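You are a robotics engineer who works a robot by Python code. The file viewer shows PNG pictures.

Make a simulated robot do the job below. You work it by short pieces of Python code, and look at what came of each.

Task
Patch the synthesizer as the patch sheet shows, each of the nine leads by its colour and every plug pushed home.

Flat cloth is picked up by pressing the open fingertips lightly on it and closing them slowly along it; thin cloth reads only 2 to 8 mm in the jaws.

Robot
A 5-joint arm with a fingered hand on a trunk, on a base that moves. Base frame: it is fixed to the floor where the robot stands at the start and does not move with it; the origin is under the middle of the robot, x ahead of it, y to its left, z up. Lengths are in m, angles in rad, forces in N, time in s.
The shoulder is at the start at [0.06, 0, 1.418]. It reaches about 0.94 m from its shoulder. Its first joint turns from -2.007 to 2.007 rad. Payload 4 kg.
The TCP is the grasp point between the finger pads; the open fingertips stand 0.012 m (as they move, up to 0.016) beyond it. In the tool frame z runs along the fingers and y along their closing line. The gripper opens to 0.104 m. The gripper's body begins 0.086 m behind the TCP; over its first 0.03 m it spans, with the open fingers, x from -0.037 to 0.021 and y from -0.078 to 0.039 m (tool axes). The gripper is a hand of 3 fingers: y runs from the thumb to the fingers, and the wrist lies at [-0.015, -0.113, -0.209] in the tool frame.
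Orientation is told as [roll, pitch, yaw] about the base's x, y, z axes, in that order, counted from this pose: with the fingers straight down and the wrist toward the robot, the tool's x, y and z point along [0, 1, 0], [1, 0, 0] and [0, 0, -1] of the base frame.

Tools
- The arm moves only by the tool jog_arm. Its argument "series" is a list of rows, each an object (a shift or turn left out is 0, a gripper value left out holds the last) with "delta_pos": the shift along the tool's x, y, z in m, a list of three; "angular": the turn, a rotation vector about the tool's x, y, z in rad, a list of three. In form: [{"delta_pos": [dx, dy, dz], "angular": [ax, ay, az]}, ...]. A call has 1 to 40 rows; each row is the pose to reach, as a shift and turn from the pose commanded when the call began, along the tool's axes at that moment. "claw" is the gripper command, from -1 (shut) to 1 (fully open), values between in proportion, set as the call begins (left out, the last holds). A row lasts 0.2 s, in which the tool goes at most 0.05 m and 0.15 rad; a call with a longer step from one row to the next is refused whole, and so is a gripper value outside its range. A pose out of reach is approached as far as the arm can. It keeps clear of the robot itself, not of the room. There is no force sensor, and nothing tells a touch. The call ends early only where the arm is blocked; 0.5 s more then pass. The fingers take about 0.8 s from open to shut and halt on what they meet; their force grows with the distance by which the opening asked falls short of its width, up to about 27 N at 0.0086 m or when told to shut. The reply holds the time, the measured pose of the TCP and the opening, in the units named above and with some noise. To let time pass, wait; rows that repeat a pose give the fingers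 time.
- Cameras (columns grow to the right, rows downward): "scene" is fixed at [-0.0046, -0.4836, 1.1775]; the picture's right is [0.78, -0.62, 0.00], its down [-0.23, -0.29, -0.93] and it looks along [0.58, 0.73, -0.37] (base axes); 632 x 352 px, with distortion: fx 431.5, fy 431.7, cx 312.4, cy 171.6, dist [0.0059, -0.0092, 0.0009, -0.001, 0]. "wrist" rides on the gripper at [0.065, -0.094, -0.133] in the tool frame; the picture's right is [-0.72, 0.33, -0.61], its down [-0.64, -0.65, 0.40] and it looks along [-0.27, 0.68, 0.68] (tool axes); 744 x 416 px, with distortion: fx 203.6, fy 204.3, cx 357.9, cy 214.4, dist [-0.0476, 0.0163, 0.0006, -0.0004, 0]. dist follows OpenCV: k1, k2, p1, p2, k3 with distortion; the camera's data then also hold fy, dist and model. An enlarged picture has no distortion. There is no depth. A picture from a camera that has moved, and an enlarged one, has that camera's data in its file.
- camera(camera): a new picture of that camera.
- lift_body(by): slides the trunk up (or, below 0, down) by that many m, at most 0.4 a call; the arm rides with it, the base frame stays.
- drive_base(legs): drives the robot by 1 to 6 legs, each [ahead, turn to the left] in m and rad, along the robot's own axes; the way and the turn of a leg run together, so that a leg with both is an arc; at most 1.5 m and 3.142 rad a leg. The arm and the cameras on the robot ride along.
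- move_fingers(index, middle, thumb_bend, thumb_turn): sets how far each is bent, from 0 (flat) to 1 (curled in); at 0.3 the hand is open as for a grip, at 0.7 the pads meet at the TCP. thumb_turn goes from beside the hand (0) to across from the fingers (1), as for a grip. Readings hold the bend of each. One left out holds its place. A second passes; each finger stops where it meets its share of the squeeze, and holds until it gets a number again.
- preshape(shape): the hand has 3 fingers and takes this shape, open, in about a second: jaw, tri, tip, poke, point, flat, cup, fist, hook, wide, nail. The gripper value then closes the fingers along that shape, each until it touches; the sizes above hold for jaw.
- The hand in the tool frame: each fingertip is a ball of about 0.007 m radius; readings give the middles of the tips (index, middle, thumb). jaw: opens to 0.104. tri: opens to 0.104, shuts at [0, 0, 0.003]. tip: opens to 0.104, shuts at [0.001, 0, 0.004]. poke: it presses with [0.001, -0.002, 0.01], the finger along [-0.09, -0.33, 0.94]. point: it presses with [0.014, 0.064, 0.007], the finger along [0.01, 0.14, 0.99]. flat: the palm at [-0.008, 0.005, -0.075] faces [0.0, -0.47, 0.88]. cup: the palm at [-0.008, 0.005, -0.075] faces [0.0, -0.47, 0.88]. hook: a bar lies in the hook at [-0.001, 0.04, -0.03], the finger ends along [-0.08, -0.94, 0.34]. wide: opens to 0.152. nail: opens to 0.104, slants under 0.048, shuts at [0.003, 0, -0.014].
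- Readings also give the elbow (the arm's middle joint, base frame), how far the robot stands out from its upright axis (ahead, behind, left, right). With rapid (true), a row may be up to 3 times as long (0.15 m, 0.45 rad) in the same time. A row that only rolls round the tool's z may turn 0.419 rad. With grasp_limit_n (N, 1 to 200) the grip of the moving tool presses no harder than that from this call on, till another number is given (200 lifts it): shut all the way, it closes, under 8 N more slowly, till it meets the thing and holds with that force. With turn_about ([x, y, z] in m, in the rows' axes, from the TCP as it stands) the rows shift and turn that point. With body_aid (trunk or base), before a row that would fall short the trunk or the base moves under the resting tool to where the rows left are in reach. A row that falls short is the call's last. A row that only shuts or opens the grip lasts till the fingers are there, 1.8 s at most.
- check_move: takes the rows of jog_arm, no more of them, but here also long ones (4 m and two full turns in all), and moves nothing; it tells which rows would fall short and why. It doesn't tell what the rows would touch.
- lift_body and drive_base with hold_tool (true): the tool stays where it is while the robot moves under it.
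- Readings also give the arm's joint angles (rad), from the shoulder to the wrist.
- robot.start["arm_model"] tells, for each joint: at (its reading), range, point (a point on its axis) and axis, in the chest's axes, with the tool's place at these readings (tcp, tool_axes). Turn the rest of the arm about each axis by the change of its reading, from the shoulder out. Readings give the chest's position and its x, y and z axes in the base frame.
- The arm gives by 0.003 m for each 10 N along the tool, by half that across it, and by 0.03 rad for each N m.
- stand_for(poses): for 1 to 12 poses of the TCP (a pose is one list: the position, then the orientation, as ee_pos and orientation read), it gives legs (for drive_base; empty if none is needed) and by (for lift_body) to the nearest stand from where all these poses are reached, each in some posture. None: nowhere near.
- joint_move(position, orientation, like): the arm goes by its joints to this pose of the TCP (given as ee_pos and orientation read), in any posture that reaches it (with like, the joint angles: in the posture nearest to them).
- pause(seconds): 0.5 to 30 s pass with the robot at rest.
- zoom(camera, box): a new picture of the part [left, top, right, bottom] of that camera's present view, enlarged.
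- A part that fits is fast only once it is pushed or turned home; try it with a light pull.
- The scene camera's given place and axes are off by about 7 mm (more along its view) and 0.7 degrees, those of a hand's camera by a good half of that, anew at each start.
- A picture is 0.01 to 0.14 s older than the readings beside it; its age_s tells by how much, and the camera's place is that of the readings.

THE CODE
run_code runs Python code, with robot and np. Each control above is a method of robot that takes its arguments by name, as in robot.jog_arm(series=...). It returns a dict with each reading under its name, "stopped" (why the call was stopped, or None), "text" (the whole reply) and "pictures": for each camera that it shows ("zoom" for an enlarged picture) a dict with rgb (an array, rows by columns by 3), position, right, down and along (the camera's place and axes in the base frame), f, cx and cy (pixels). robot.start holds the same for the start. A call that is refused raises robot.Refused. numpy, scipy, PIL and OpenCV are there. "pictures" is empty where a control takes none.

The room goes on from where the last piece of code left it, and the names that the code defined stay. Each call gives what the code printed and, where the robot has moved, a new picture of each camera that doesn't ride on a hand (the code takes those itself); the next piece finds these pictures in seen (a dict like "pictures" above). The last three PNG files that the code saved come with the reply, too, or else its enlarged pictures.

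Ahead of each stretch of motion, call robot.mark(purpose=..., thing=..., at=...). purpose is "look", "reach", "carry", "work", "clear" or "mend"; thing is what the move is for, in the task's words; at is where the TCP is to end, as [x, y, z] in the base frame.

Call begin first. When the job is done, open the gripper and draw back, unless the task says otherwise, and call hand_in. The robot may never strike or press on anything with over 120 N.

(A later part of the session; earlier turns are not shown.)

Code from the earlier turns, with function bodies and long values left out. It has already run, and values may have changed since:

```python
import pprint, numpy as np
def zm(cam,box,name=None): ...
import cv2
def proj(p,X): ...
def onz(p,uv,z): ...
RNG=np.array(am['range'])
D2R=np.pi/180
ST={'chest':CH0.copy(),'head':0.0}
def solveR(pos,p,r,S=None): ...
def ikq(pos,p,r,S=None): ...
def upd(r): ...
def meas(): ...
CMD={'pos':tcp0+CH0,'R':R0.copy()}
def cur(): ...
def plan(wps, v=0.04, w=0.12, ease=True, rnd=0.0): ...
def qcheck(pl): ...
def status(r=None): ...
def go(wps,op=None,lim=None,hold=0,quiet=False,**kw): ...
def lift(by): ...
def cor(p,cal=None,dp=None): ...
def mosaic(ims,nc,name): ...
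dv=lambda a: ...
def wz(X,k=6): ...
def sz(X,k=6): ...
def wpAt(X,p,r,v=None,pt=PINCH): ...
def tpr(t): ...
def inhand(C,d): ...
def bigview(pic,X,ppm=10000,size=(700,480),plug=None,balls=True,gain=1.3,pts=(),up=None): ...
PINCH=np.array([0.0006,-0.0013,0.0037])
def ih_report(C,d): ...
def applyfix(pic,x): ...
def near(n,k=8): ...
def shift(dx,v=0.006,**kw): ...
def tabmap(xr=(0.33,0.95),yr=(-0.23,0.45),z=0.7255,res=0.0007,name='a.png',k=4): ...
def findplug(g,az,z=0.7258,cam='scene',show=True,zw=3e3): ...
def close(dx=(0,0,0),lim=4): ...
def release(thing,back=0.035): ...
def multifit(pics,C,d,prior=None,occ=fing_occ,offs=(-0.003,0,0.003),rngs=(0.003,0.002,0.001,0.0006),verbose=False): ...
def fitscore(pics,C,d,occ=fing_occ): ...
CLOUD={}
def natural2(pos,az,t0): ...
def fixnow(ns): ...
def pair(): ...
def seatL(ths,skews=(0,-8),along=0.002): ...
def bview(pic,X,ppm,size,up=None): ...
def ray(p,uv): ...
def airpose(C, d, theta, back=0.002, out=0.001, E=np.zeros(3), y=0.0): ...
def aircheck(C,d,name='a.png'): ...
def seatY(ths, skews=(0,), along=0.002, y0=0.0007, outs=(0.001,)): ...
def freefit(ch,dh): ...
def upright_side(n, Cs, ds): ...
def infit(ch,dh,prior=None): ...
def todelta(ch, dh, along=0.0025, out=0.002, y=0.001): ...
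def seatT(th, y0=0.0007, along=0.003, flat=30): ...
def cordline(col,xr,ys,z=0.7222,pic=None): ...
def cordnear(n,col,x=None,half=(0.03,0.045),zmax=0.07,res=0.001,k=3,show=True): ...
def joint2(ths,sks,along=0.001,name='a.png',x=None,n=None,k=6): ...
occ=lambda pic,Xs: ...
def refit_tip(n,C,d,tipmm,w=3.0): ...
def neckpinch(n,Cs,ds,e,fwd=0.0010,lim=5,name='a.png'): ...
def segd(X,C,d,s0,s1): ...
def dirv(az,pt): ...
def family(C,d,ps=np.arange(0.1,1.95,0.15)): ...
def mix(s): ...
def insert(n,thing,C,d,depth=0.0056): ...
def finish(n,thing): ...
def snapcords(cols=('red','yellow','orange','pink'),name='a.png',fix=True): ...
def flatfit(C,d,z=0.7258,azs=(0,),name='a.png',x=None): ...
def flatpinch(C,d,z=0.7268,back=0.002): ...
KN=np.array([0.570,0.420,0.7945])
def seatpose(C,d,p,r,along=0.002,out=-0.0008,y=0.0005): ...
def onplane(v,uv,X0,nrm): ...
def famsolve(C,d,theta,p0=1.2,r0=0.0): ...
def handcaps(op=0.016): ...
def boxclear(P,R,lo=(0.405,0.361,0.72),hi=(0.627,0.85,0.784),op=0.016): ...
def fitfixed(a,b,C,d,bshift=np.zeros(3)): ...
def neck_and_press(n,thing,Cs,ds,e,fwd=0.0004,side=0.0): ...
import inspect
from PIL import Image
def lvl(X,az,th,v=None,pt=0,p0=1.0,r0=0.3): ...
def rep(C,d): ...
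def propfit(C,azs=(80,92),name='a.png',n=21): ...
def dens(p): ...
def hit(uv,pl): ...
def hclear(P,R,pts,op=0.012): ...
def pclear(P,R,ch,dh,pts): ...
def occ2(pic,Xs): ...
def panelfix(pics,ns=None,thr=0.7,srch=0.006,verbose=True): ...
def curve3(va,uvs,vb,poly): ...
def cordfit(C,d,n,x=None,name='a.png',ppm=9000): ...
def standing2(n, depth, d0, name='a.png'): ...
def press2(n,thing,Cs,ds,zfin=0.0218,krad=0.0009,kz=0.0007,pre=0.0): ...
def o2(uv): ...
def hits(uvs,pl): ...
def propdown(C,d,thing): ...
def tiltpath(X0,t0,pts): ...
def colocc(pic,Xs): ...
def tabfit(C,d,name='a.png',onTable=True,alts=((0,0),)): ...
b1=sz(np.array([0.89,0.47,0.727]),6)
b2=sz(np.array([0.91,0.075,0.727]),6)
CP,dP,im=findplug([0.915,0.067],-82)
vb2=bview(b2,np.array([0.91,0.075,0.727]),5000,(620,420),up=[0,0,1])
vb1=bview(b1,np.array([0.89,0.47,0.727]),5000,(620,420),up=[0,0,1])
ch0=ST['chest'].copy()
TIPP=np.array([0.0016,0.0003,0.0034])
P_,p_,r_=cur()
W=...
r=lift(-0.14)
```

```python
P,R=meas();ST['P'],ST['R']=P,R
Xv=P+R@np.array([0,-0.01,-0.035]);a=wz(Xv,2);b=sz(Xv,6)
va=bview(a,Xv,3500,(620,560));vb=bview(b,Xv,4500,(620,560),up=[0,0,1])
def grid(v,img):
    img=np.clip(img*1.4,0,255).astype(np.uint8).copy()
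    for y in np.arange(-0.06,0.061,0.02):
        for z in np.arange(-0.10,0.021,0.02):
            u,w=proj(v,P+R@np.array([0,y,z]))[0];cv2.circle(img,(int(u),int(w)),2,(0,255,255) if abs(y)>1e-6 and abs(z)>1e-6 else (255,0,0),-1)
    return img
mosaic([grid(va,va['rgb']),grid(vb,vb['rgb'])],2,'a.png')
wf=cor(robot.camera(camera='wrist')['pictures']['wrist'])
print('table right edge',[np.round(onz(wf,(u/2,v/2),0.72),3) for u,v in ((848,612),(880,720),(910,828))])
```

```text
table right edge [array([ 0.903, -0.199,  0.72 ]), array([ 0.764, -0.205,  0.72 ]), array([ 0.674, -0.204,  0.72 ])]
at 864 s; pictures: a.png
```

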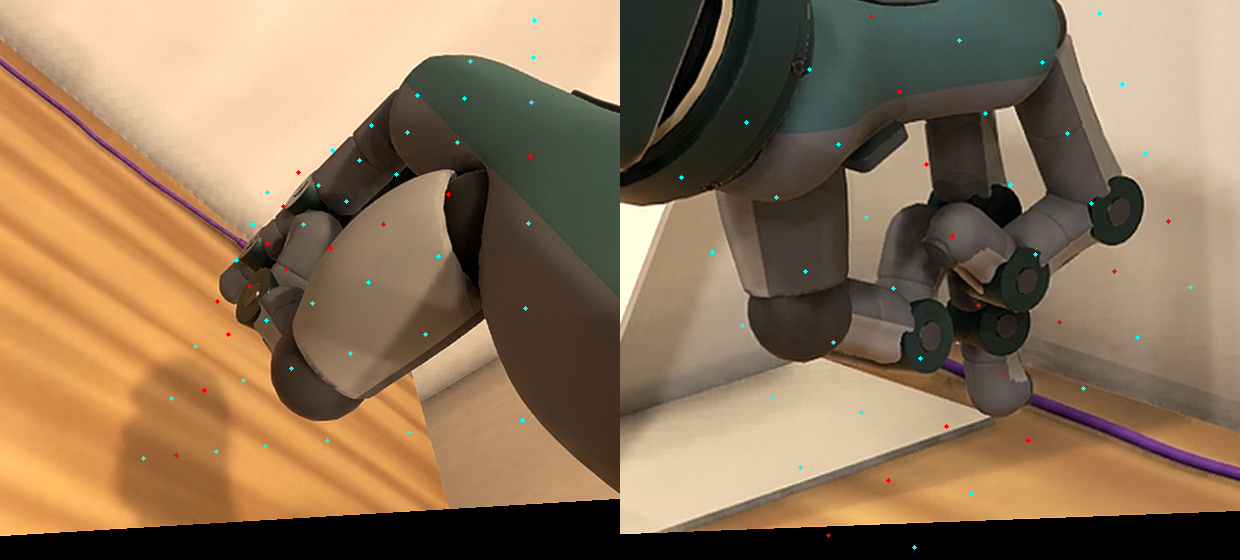

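```python
TIPP=np.array([0.0015,0.0004,0.003]);pk=0.175
W=[wpAt([0.80,0.11,0.815],0.28,0.0,0.04,pt=TIPP),wpAt([0.90,0.075,0.778],pk,0.0,0.025,pt=TIPP),wpAt([0.922,0.0705,0.760],pk,0.0,0.01,pt=TIPP)]
pl=plan(W,w=0.1,rnd=0.7);print(len(pl),qcheck(pl))
r=go(W,w=0.1,rnd=0.7,hold=1)
P,R=meas();ST['P'],ST['R']=P,R;Xt=P+R@TIPP;print(Xt)
Xv=np.array([0.918,0.068,0.745]);a=wz(Xv,4);b=sz(Xv,6)
va=bview(a,Xv,5000,(620,560),up=[0,0,1]);vb=bview(b,Xv,5000,(620,560),up=[0,0,1])
mosaic([bigview(p,Xv,5000,(620,560),plug=(CP,dP),up=[0,0,1],gain=1.5) for p in (a,b)],2,'a.png')
z=zm('scene',[360,100,520,230],'b.png')
```

```text
14 []
t 867.5 stopped None open 0.0002 bend [0.71, 0.93, 1.0, 1.0] chest [0.0425, 0.1544, 1.1408]
 cmd [0.9195 0.0693 0.7619] meas [0.921  0.0706 0.7624] err mm [1.4799 1.305  0.5275] rot mrad [-0.314   5.325   3.8774] ee-meas [-2.9809 -0.0927 -0.1499]
 tips [[0.0015, 0.0004, 0.0025], [-0.0101, -0.0031, -0.0473], [0.0062, -0.0026, -0.0407]]
[0.9235 0.0718 0.7605]
at 868 s; pictures: scene, a.png, b.png
```

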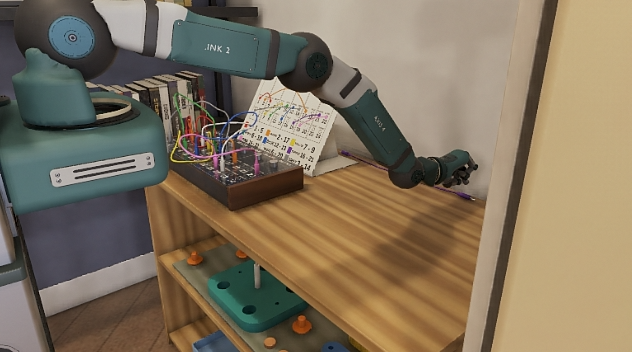

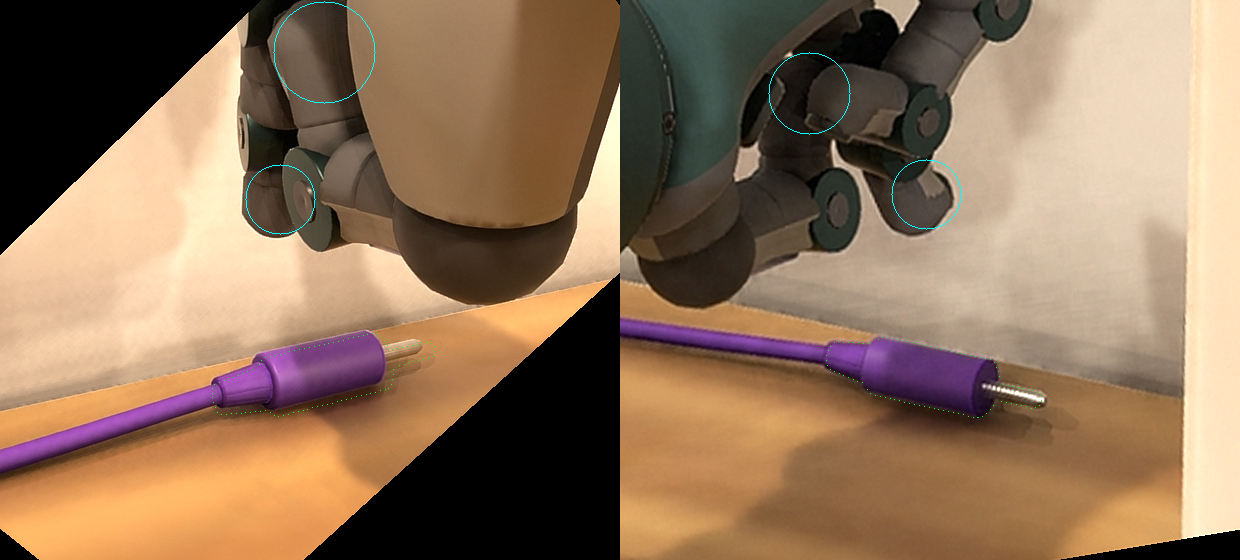

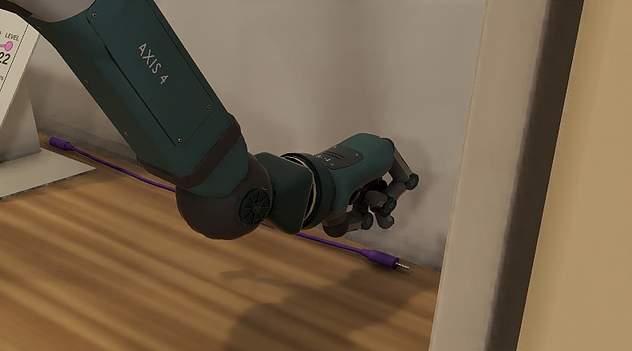

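```python
r=go([wpAt([0.9285,0.069,0.748],pk,0.0,0.008,pt=TIPP),wpAt([0.929,0.069,0.7345],pk,0.0,0.006,pt=TIPP)],rnd=0.5)
P,R=meas();ST['P'],ST['R']=P,R;Xt=P+R@TIPP;print(Xt)
Xv=np.array([0.918,0.068,0.735]);a=wz(Xv,4);b=sz(Xv,6)
mosaic([bigview(p,Xv,5000,(620,460),plug=(CP,dP),up=[0,0,1],gain=1.5) for p in (a,b)],2,'a.png')
```

```text
t 868.9 stopped None open 0.0002 bend [0.71, 0.93, 1.0, 1.0] chest [0.0424, 0.1544, 1.1408]
 cmd [0.9265 0.0678 0.7364] meas [0.9259 0.0697 0.737 ] err mm [-0.5541  1.9599  0.567 ] rot mrad [0.2528 4.7559 1.4772] ee-meas [-1.1461 -0.4493 -0.2894]
 tips [[0.0015, 0.0004, 0.0025], [-0.0101, -0.0031, -0.0473], [0.0062, -0.0026, -0.0407]]
[0.9284 0.071  0.7351]
at 869 s; pictures: scene, a.png
```

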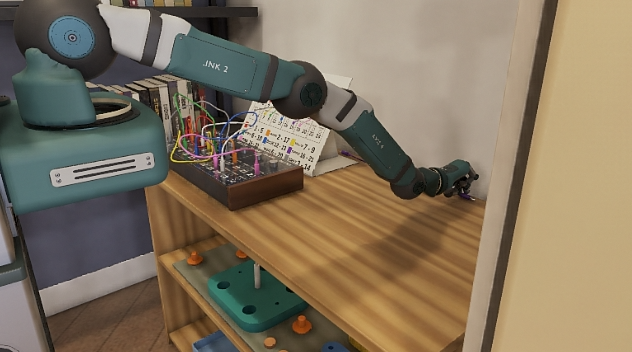

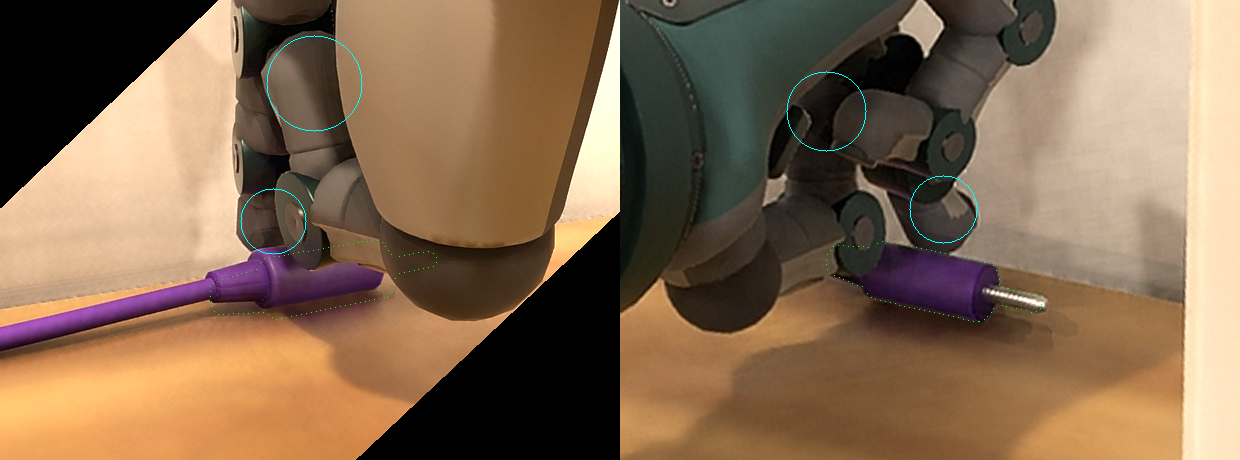

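```python
robot.mark(purpose='work',thing='purple lead, right plug raked away from the wall',at=[0.85,0.076,0.733])
W=[wpAt([0.927,0.067,0.7325],pk,0.0,0.004,pt=TIPP),wpAt([0.90,0.068,0.7322],pk,0.0,0.008,pt=TIPP),wpAt([0.875,0.071,0.7322],pk,0.0,0.010,pt=TIPP),wpAt([0.853,0.076,0.7322],pk,0.0,0.010,pt=TIPP)]
r=go(W,rnd=0.6)
P,R=meas();ST['P'],ST['R']=P,R
Xv=np.array([0.845,0.075,0.732]);a=wz(Xv,3);b=sz(Xv,6)
mosaic([bigview(p,Xv,3500,(620,460),up=[0,0,1],gain=1.5) for p in (a,b)],2,'a.png')
```

```text
t 871.5 stopped None open 0.0002 bend [0.71, 0.93, 1.0, 1.0] chest [0.0424, 0.1545, 1.1408]
 cmd [0.8505 0.0748 0.7341] meas [0.85   0.0756 0.7356] err mm [-0.504   0.8333  1.4293] rot mrad [-2.4709  0.5529  0.7462] ee-meas [0.7071 0.1703 0.3484]
 tips [[0.0015, 0.0004, 0.0025], [-0.0101, -0.0031, -0.0473], [0.0062, -0.0026, -0.0407]]
at 872 s; pictures: scene, a.png
```

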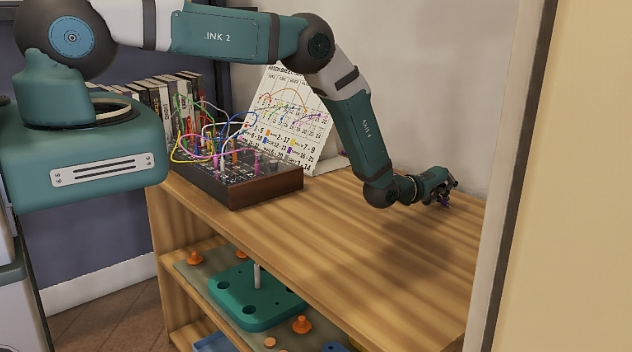

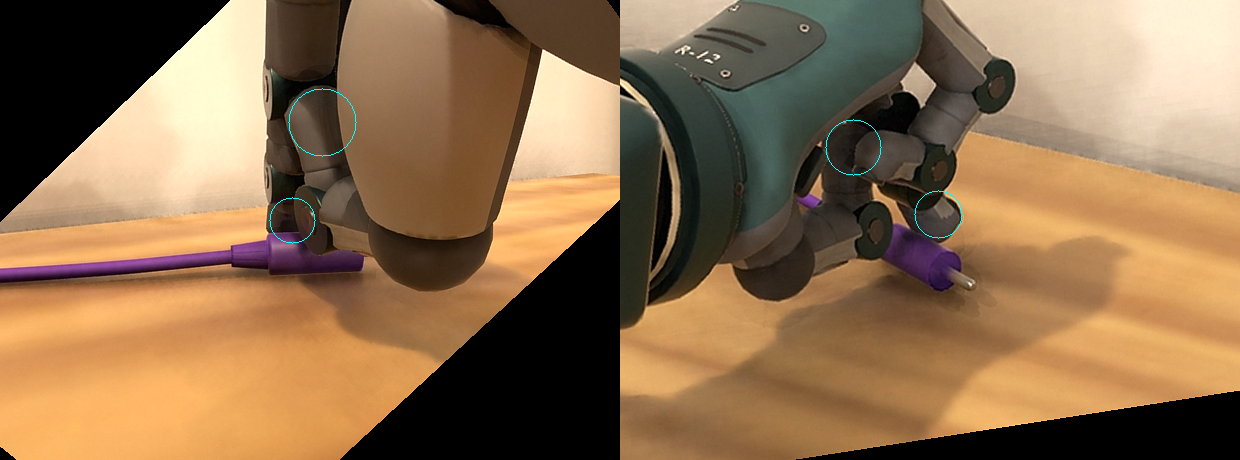

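```python
robot.mark(purpose='reach',thing='purple lead, right plug',at=[0.84,0.075,0.728])
W=[wpAt([0.857,0.076,0.748],pk,0.0,0.01,pt=TIPP),wpAt([0.848,0.076,0.775],0.5,0.12,0.02,pt=TIPP),wpAt([0.838,0.076,0.785],*tpr(11*D2R),0.02,pt=TIPP)]
r=go(W,w=0.13,rnd=0.6,quiet=True)
r=robot.preshape(shape='tip');upd(r);print(r['fingertips'],r['stopped'])
res=[findplug([0.841,0.076],az) for az in (-110,-122)]
mosaic([t[2] for t in res],2,'b.png')
CP,dP=res[0][:2];tP=natural2(CP,np.arctan2(dP[1],dP[0]),0.2);print(tP/D2R)
Xh=CP-0.002*dP;Xh[2]=0.746
r=go([wpAt(Xh+[0,0,0.02],*tpr(tP),0.01),wpAt(Xh,*tpr(tP),0.012)],op=0.018,lim=4,w=0.1,hold=1,quiet=True)
C,d=flatfit(CP,dP,azs=(0,-8,8))
```

```text
[[0.0007, 0.0581, 0.0027], [-0.0101, -0.0031, -0.0473], [0.0009, -0.0571, 0.0023]] None
plug [0.8406 0.075  0.7256] az -114.4 pitch 2.1 rel -108.5 D 0.742
plug [0.8407 0.075  0.7256] az -114.3 pitch 2.0 rel -108.3 D 0.742
12.846310263724872
flat 0.92 [0.8437 0.0752 0.7258] az -112.2 in hand: theta -102.6 skew 1.9 along 2.7 out 21.9 y 4.1
at 877 s; pictures: scene, b.png, a.png
```

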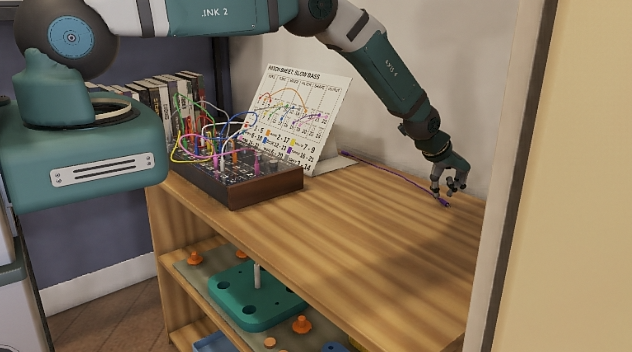

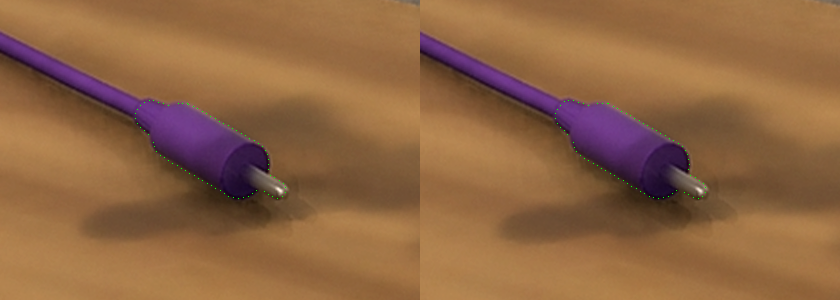

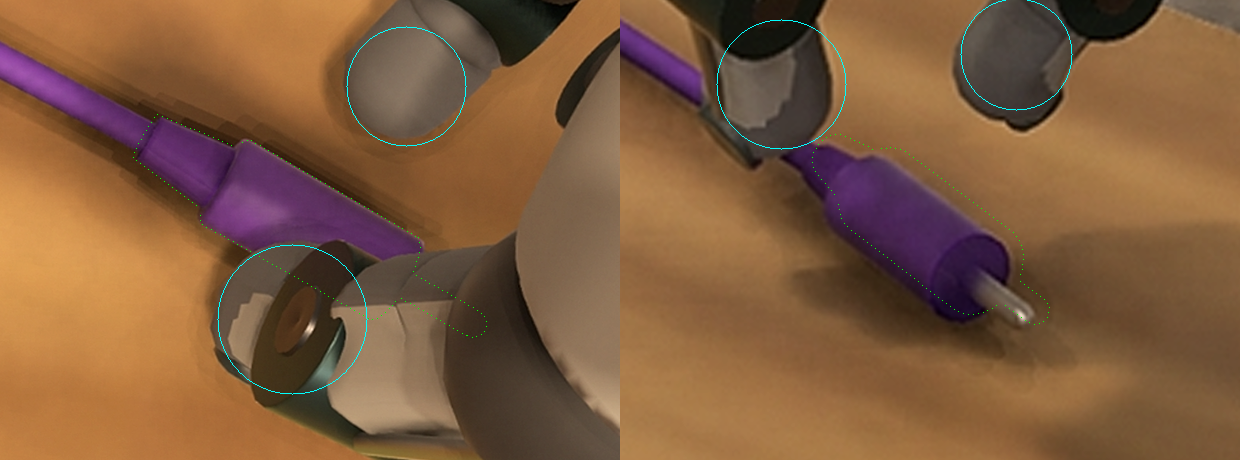

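```python
t=flatpinch(C,d,z=0.7278)
C,d=flatfit(C,d,name='b.png');ft=np.array(ST['r']['fingertips']);assert ft[0,1]-ft[2,1]>0.0195
ch,dh=inhand(C,d);X0=CMD['pos']+CMD['R']@PINCH
robot.mark(purpose='carry',thing='purple lead, drawn out from behind the sheet',at=[0.53,-0.07,0.73])
W=[wpAt(X0+[0,-0.004,0.006],*tpr(t),0.005),wpAt([0.84,0.03,0.736],*tpr(8*D2R),0.012),wpAt([0.835,-0.048,0.736],*tpr(3*D2R),0.016)]
r=go(W,op=0,lim=3,w=0.08,rnd=0.7,quiet=True);print(r['t'],r['fingertips'])
Image.fromarray(robot.camera(camera='wrist')['pictures']['wrist']['rgb']).resize((1488,832),Image.LANCZOS).save('c.png')
z=zm('scene',[290,120,510,250],'a.png')
```

```text
t 878.9 stopped None open 0.0058 bend [0.66, 0.94, 0.67, 1.0] chest [0.0422, 0.1534, 1.1414]
 cmd [0.8443 0.0748 0.7301] meas [0.8441 0.0756 0.7328] err mm [-0.1969  0.8483  2.7112] rot mrad [-0.8022 -0.0929  0.6194] ee-meas [-1.0128  0.9615 -0.6631]
 tips [[0.0007, 0.0104, 0.0043], [-0.0086, -0.0033, -0.049], [0.0, -0.013, 0.0028]]
flat 0.88 [0.8434 0.0746 0.7258] az -112.6 in hand: theta -101.1 skew -0.5 along 2.5 out 3.4 y 1.1
881.7 [[0.0012, 0.0108, 0.0046], [-0.0081, -0.0032, -0.0519], [0.0007, -0.0111, 0.0026]]
at 882 s; pictures: scene, b.png, c.png, a.png
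```

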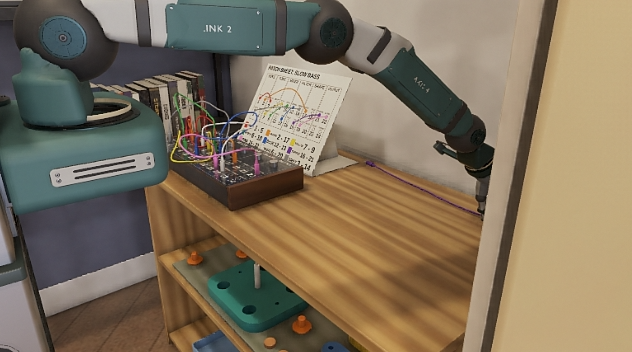

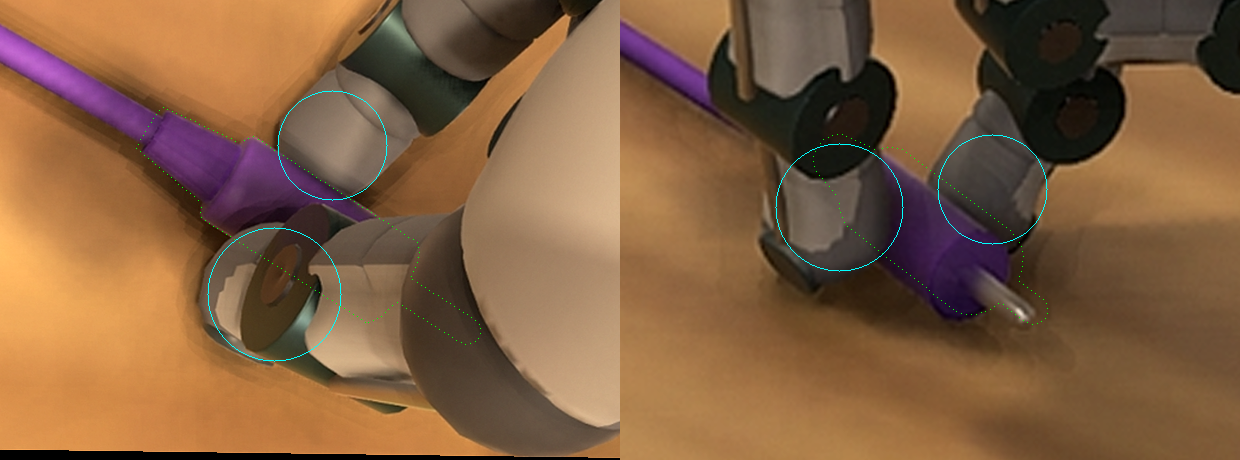

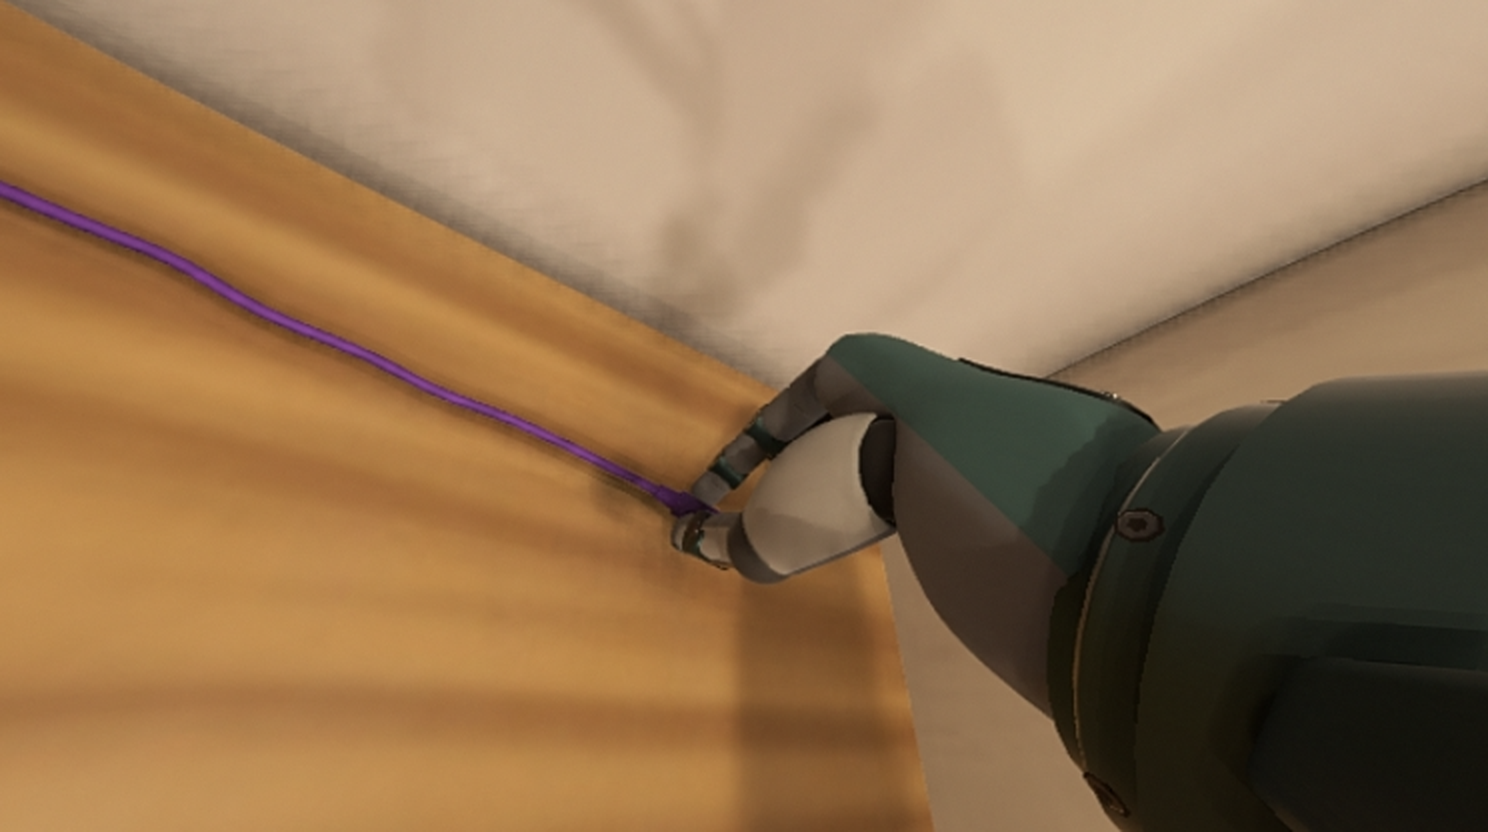

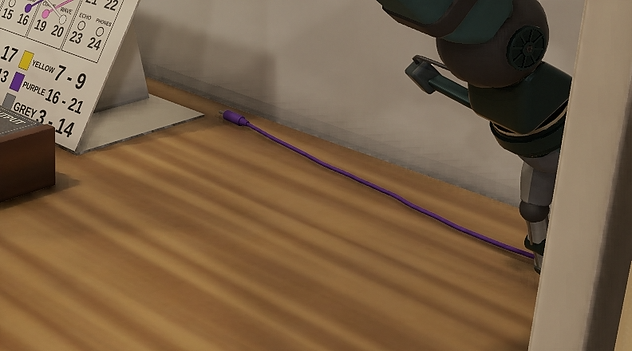

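```python
W=[wpAt([0.76,-0.068,0.736],*tpr(5*D2R),0.02),wpAt([0.64,-0.075,0.736],*tpr(8*D2R),0.022),wpAt([0.52,-0.08,0.736],*tpr(10*D2R),0.02)]
r=go(W,op=0,lim=3,w=0.08,rnd=0.9,quiet=True);print(r['t'],r['fingertips'])
T=tabmap(xr=(0.45,0.96),yr=(-0.15,0.45),res=0.0006,name='a.png',k=4)
```

```text
885.8 [[0.0012, 0.0108, 0.0052], [-0.0081, -0.0032, -0.0519], [-0.0003, -0.0124, 0.0023]]
at 886 s; pictures: scene, a.png
```

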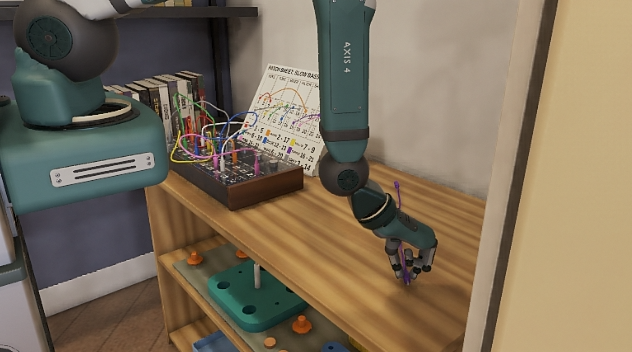

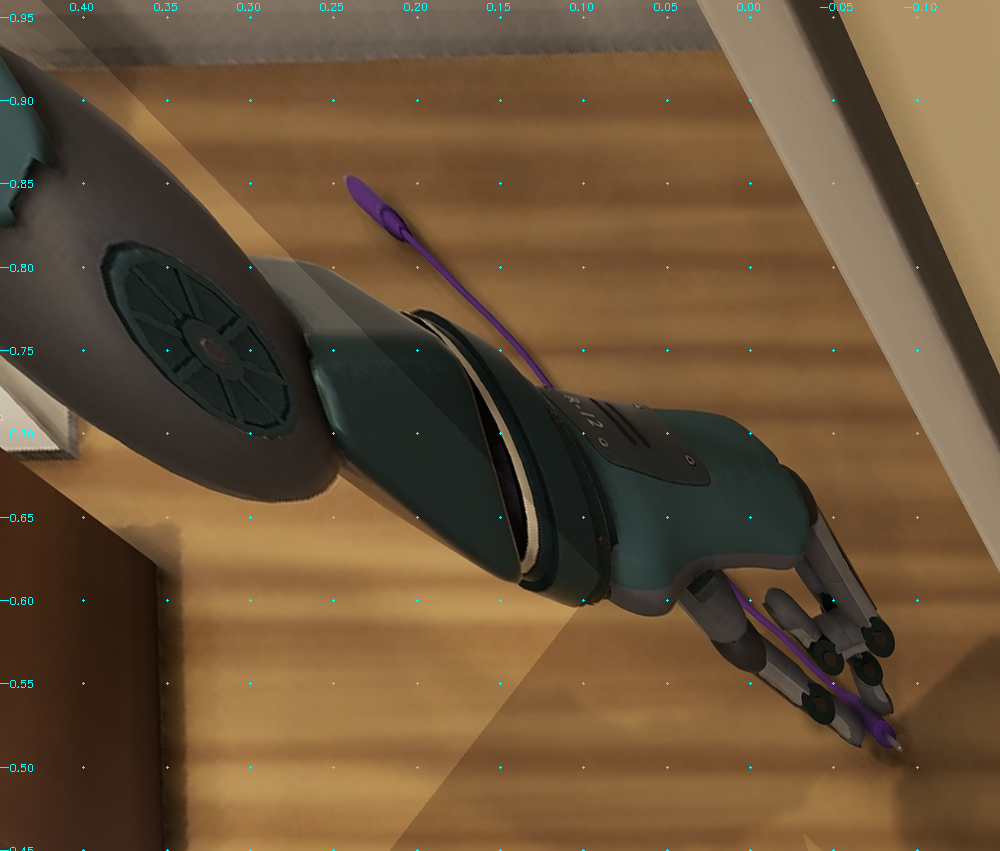

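```python
r=go([wpAt([0.519,-0.081,0.7285],*tpr(10*D2R),0.005)],op=0,lim=2,quiet=True)
CP,dP,im=findplug([0.837,0.228],42);Image.fromarray(im).save('b.png')
robot.mark(purpose='reach',thing='purple lead, left plug',at=[float(CP[0]),float(CP[1]),0.728])
tP=42*D2R;Xh=CP-0.002*dP;Xh[2]=0.746
X0=CMD['pos']+CMD['R']@PINCH
W=[wpAt(X0+[0,0,0.0004],*tpr(10*D2R),0.0003),wpAt(X0+[0.003,0.003,0.035],*tpr(11*D2R),0.02)]+tiltpath(X0+[0.003,0.003,0.035],11,[([0.66,0.06,0.795],26,0.045),(Xh+[-0.02,-0.02,0.03],42,0.045),(Xh,42,0.016)])
pl=plan(W,w=0.12,rnd=0.7);print(len(pl),qcheck(pl))
r=go(W,op=0.018,lim=4,w=0.12,rnd=0.7,hold=1)
C,d=flatfit(CP,dP,azs=(0,-6,6))
```

```text
plug [0.8339 0.2228 0.7257] az 47.0 pitch -1.5 rel 41.3 D 0.735
20 []
t 892.0 stopped None open 0.0151 bend [0.62, 0.93, 0.64, 1.0] chest [0.0427, 0.1543, 1.141]
 cmd [0.8312 0.2192 0.7488] meas [0.8309 0.2204 0.7491] err mm [-0.2939  1.2658  0.3229] rot mrad [-0.6912  3.2452  0.9029] ee-meas [0.5187 0.4544 0.0533]
 tips [[-0.0001, 0.0164, 0.0048], [-0.0096, -0.0041, -0.0478], [-0.0005, -0.0176, 0.0032]]
flat 0.93 [0.8351 0.2227 0.7258] az 47.3 in hand: theta 48.2 skew 3.6 along 1.7 out 21.0 y 3.1
at 892 s; pictures: scene, b.png, a.png
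```

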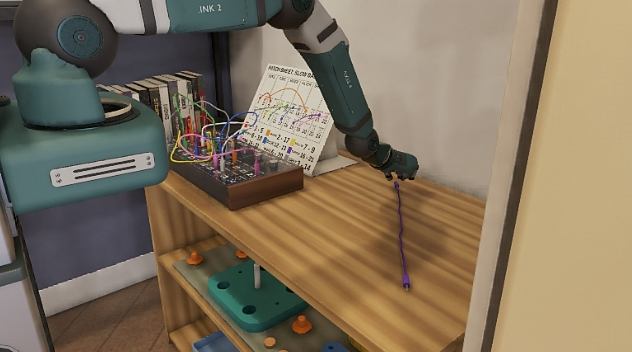

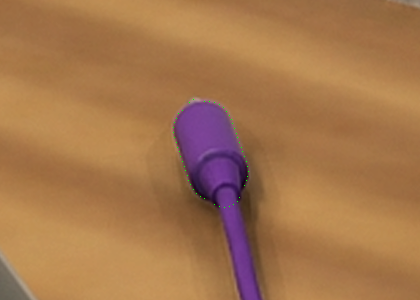

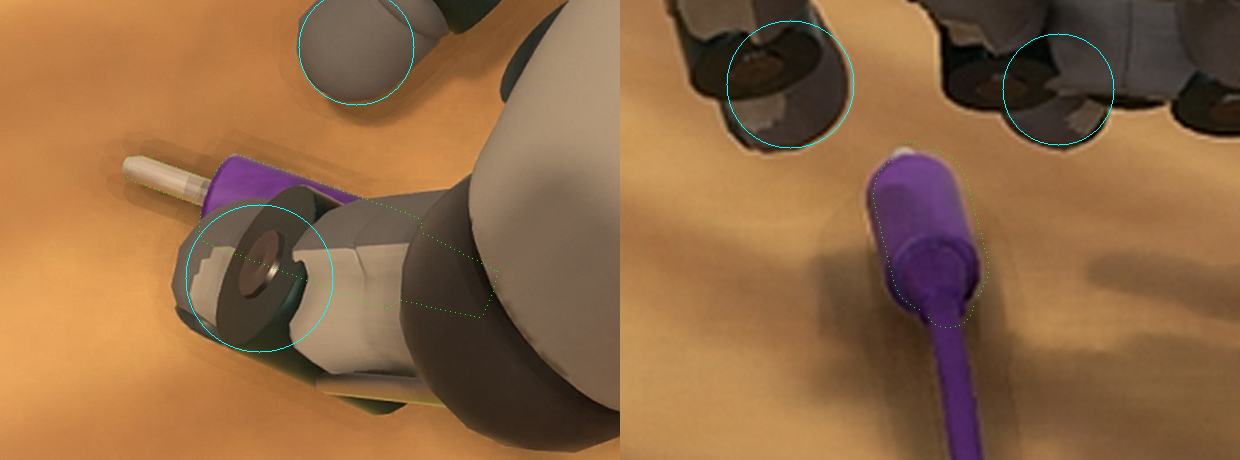

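```python
ch0=ST['chest'].copy()
tests=[([0.573,0.443,0.80],44),([0.55,0.45,0.90],0),([0.47,0.50,0.93],-30),([0.45,0.547,0.87],-50),([0.45,0.547,0.80],-55),([0.45,0.547,0.80],-45),([0.44,0.55,0.95],-30),([0.509,0.437,0.80],35),([0.509,0.437,0.80],45),([0.58,0.32,0.74],0)]
for zc in (1.14,1.22,1.28):
    ST['chest']=np.r_[ch0[:2],zc];out=[]
    for X,tt in tests:
        w_=wpAt(X,*tpr(tt*D2R));out.append(qcheck([(w_[0],solveR(*w_)[0],w_[1],w_[2])]))
    w_=wpAt([0.45,0.547,0.80],*tpr(-50*D2R));print(zc,out,np.round(ikq(*w_),2))
ST['chest']=ch0;print(RNG)
Ec=ST['P']-CMD['pos'];Xg=C-0.002*d;Xg[2]=0.7273;Xg=Xg-Ec;tg=44*D2R
r=go([wpAt(Xg+[0,0,0.008],*tpr(tg),0.012),wpAt(Xg,*tpr(tg),0.006)],quiet=True);r=close(lim=2)
C,d=flatfit(C,d)
```

```text
1.14 [[], [], [], [], [], [], [], [], [], []] [-0.95  0.96  0.    2.18  0.   -1.03 -1.1 ]
1.22 [[], [], [], [], [], [], [], [], [], []] [-0.95  1.21  0.    2.02  0.   -1.12 -1.1 ]
1.28 [[], [], [], [], [], [], [], [], [], []] [-0.95  1.39  0.    1.87  0.   -1.15 -1.1 ]
[[-1.9548  1.9548]
 [-0.3142  2.7053]
 [ 0.      0.    ]
 [ 0.0349  2.5656]
 [ 0.      0.    ]
 [-2.0071  2.0071]
 [-3.002   3.002 ]]
t 894.5 stopped None open 0.0079 bend [0.67, 0.95, 0.67, 1.0] chest [0.0422, 0.1542, 1.141]
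 cmd [0.8326 0.2178 0.7297] meas [0.8333 0.2193 0.7323] err mm [0.7222 1.5411 2.5882] rot mrad [0.1337 1.5181 0.5958] ee-meas [-2.5746  0.8904 -3.1987]
 tips [[0.0011, 0.0104, 0.004], [-0.0084, -0.004, -0.0507], [0.0013, -0.0118, 0.0033]]
flat 0.92 [0.838  0.2231 0.7258] az 47.7 in hand: theta 46.1 skew 1.9 along 3.0 out 4.3 y 2.3
at 895 s; pictures: scene, a.png
```

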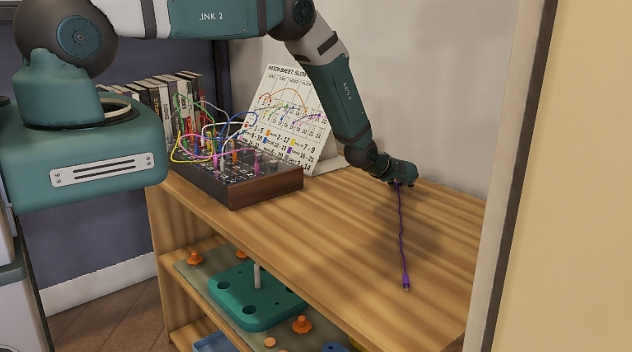

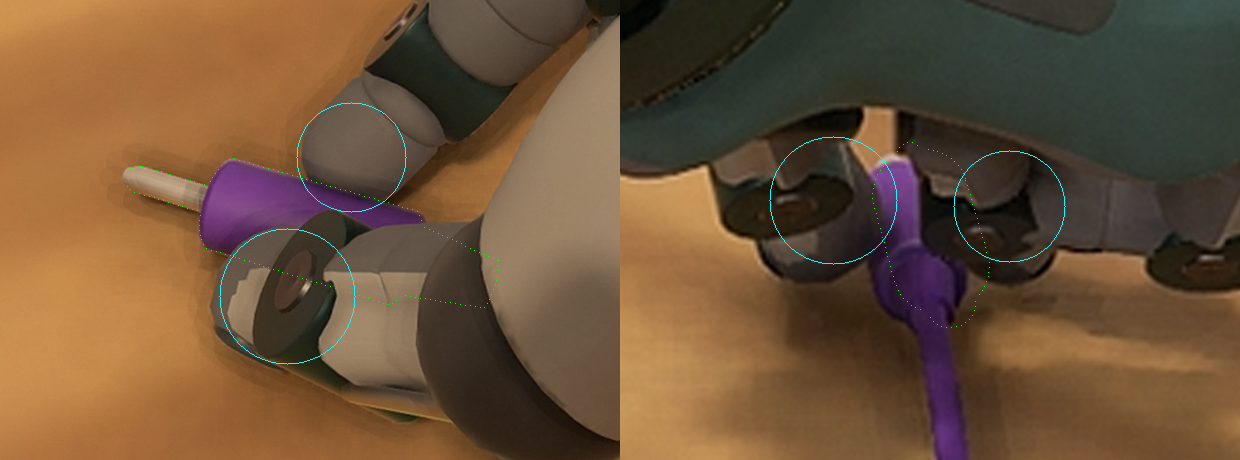

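```python
Ec=np.array([0.0,-0.0008,-0.0014]);X0=CMD['pos']+CMD['R']@PINCH
Xk=KN+0.0235*dv(76);Xk[2]=0.8065;Xk=Xk-Ec
W=[wpAt(X0+[0,0,0.012],*tpr(tg),0.007),wpAt([0.80,0.245,0.765],*tpr(tg),0.018),wpAt([0.68,0.305,0.80],*tpr(tg),0.025),wpAt([0.585,0.35,0.818],*tpr(tg),0.025),wpAt([0.568,0.405,0.822],*tpr(tg),0.022),wpAt(Xk+[-0.002,-0.008,0.008],*tpr(tg),0.02),wpAt(Xk,*tpr(tg),0.008)]
robot.mark(purpose='carry',thing='purple lead, left plug propped for a deeper grip',at=[float(v) for v in W[-1][0]-[0,0,0.010]])
r=go(W,op=0,lim=2,w=0.08,rnd=0.8,hold=1,quiet=True);print(r['t'],r['opening'],r['fingertips'])
ST['occcols']=('orange',);ST['fix0']=np.array([0.0003,-0.0014,-0.0017,0,0,0.])
x=fixnow(near(21,8))
C,d,ch,dh=joint2([44,54],[0,-8],along=0.002,x=x);rep(C,d)
z=zm('scene',[200,110,440,280],'c.png')
```

```text
899.3 0.0078 [[0.0011, 0.0104, 0.004], [-0.0084, -0.004, -0.0507], [-0.0003, -0.0118, 0.0023]]
panelfix [21, 18] mm/mrad [ 0.9422 -1.221  -1.9785 -0.0766 -0.1499 -0.005 ] rms 0.008292513640190945
scores [1.69, 1.67, 1.67, 1.67] d [0.2366 0.9678 0.086 ] in hand: theta 51.1 skew -1.2 along 1.3 out 2.4 y 0.7
[0.5749 0.4449 0.8053] az 76.3 pitch 4.9 neck end [0.5693 0.4219 0.8032] tip [0.5811 0.4702 0.8075]
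at 899 s; pictures: scene, a.png, c.png
```

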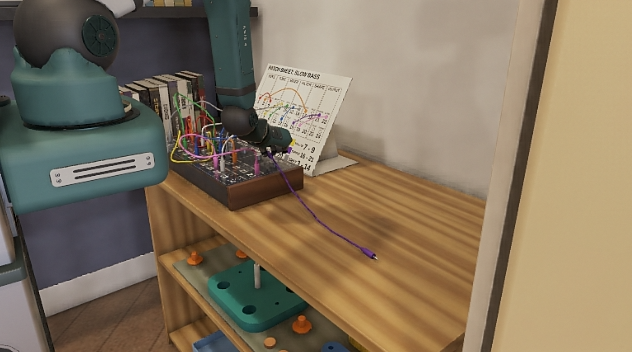

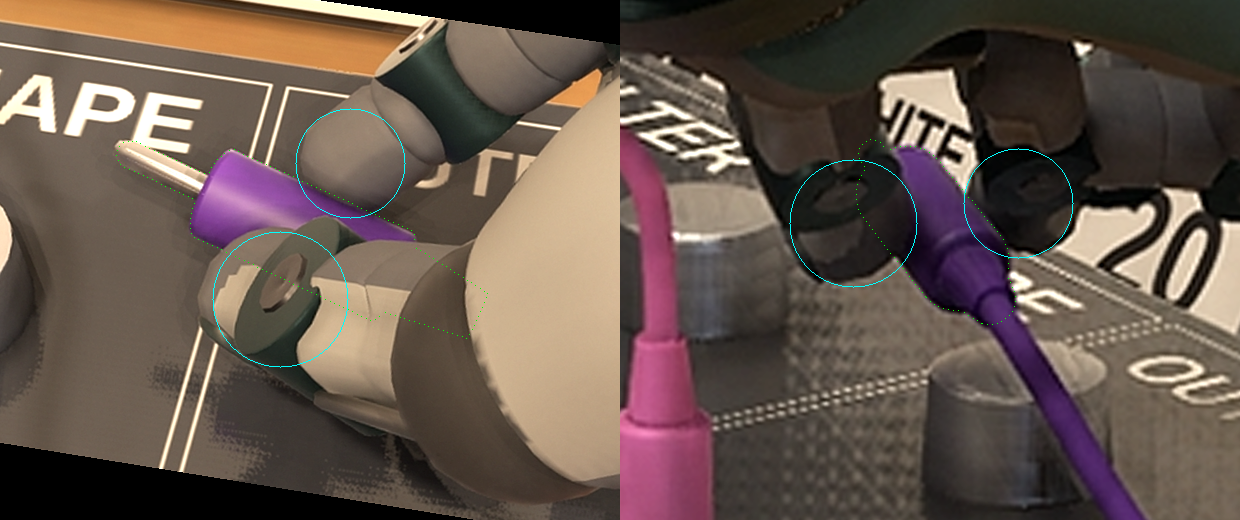

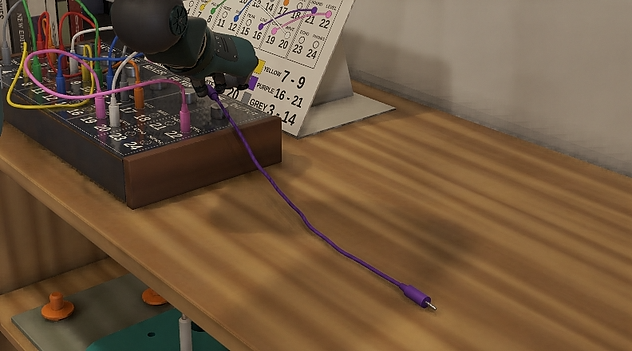

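```python
N=C-0.0237*d;dx=np.array([0.570,0.4212,0.7972])-N;dx[2]=0.7985-C[2]
r=shift(dx,v=0.004,quiet=True)
robot.mark(purpose='reach',thing='purple lead, left plug, deeper grip',at=[float(v) for v in CMD['pos']+[0,0,-0.0035]])
r=shift([0.0003,0,-0.0035],v=0.002,op=0.014,lim=4,hold=1,quiet=True);print(r['t'],r['opening'],r['fingertips'])
C,d,ch,dh=propfit(C+dx,azs=(72,82))
```

```text
901.7 0.0119 [[0.0012, 0.0135, 0.0041], [-0.008, -0.0026, -0.0473], [0.0001, -0.0147, 0.0033]]
panelfix [21, 18] mm/mrad [ 0.2408 -0.6608 -2.2796 -0.0301 -0.1493 -0.3683] rms 0.012511188527876799
[1.68, 1.68, 1.67, 1.67, 0.72, 0.71]
[0.5755 0.4454 0.7986] az 74.0 pitch -3.6 neck end [0.569  0.4226 0.8001] tip [0.5827 0.4705 0.7969]
in hand: theta 42.6 skew 1.0 along 2.3 out -0.2 y -0.3
at 902 s; pictures: scene, a.png
```

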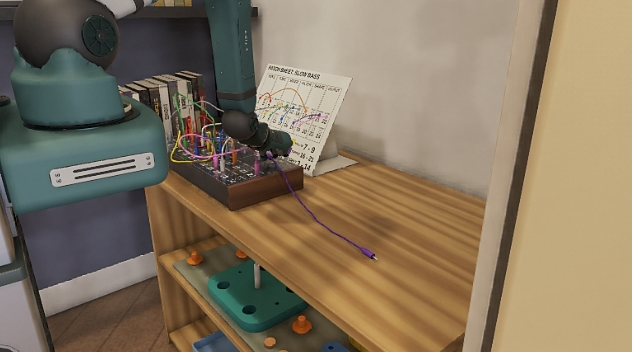

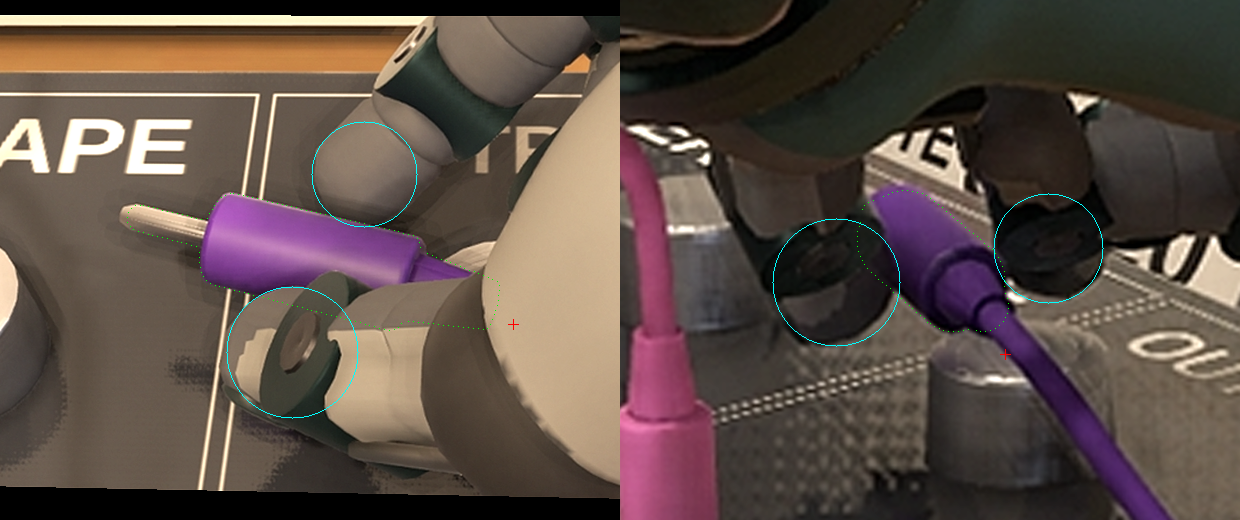

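```python
r=shift([0,0.0003,-0.0013],v=0.002,quiet=True)
r=close(lim=2)
x=fixnow(near(21,8));a=applyfix(wz(C),x);b=sz(C)
C,d=multifit([a,b],C,d);rep(C,d);print(fitscore([a],C,d),fitscore([b],C,d));ch,dh=ih_report(C,d)
wf=applyfix(cor(robot.camera(camera='wrist')['pictures']['wrist']),x);Image.fromarray(wf['rgb']).resize((1488,832),Image.LANCZOS).save('c.png')
zs=cor(robot.zoom(camera='scene',box=[150,85,290,180])['pictures']['zoom']);Image.fromarray(zs['rgb']).resize((1264,702),Image.LANCZOS).save('b.png');print(zs['rgb'].shape)
CLOUD.clear();snapcords(('blue','pink'),'a.png')
```

```text
t 903.9 stopped None open 0.0108 bend [0.67, 0.95, 0.66, 1.0] chest [0.0425, 0.1543, 1.141]
 cmd [0.5763 0.4405 0.7991] meas [0.5759 0.4406 0.8014] err mm [-0.3767  0.069   2.3401] rot mrad [-3.7594  2.7481  3.7156] ee-meas [-0.906   1.9867 -0.7015]
 tips [[0.0016, 0.0118, 0.0033], [-0.0096, -0.0041, -0.05], [-0.0001, -0.0119, 0.0029]]
panelfix [21, 18] mm/mrad [-0.3342 -0.5313 -2.372  -0.0477 -0.1308 -0.2771] rms 0.011753448804114199
[0.5756 0.4442 0.8001] az 76.0 pitch 1.3 neck end [0.5698 0.4212 0.7996] tip [0.582  0.4696 0.8007]
0.8148003347667268 0.8540661915123678
in hand: theta 47.5 skew -1.0 along 1.1 out -3.3 y 0.3
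(351, 632, 3)
panelfix [18, 21] mm/mrad [-0.337  -0.5186 -2.3705 -0.0613 -0.1307 -0.2175] rms 0.011625960484388648
at 904 s; pictures: scene, c.png, b.png, a.png
```

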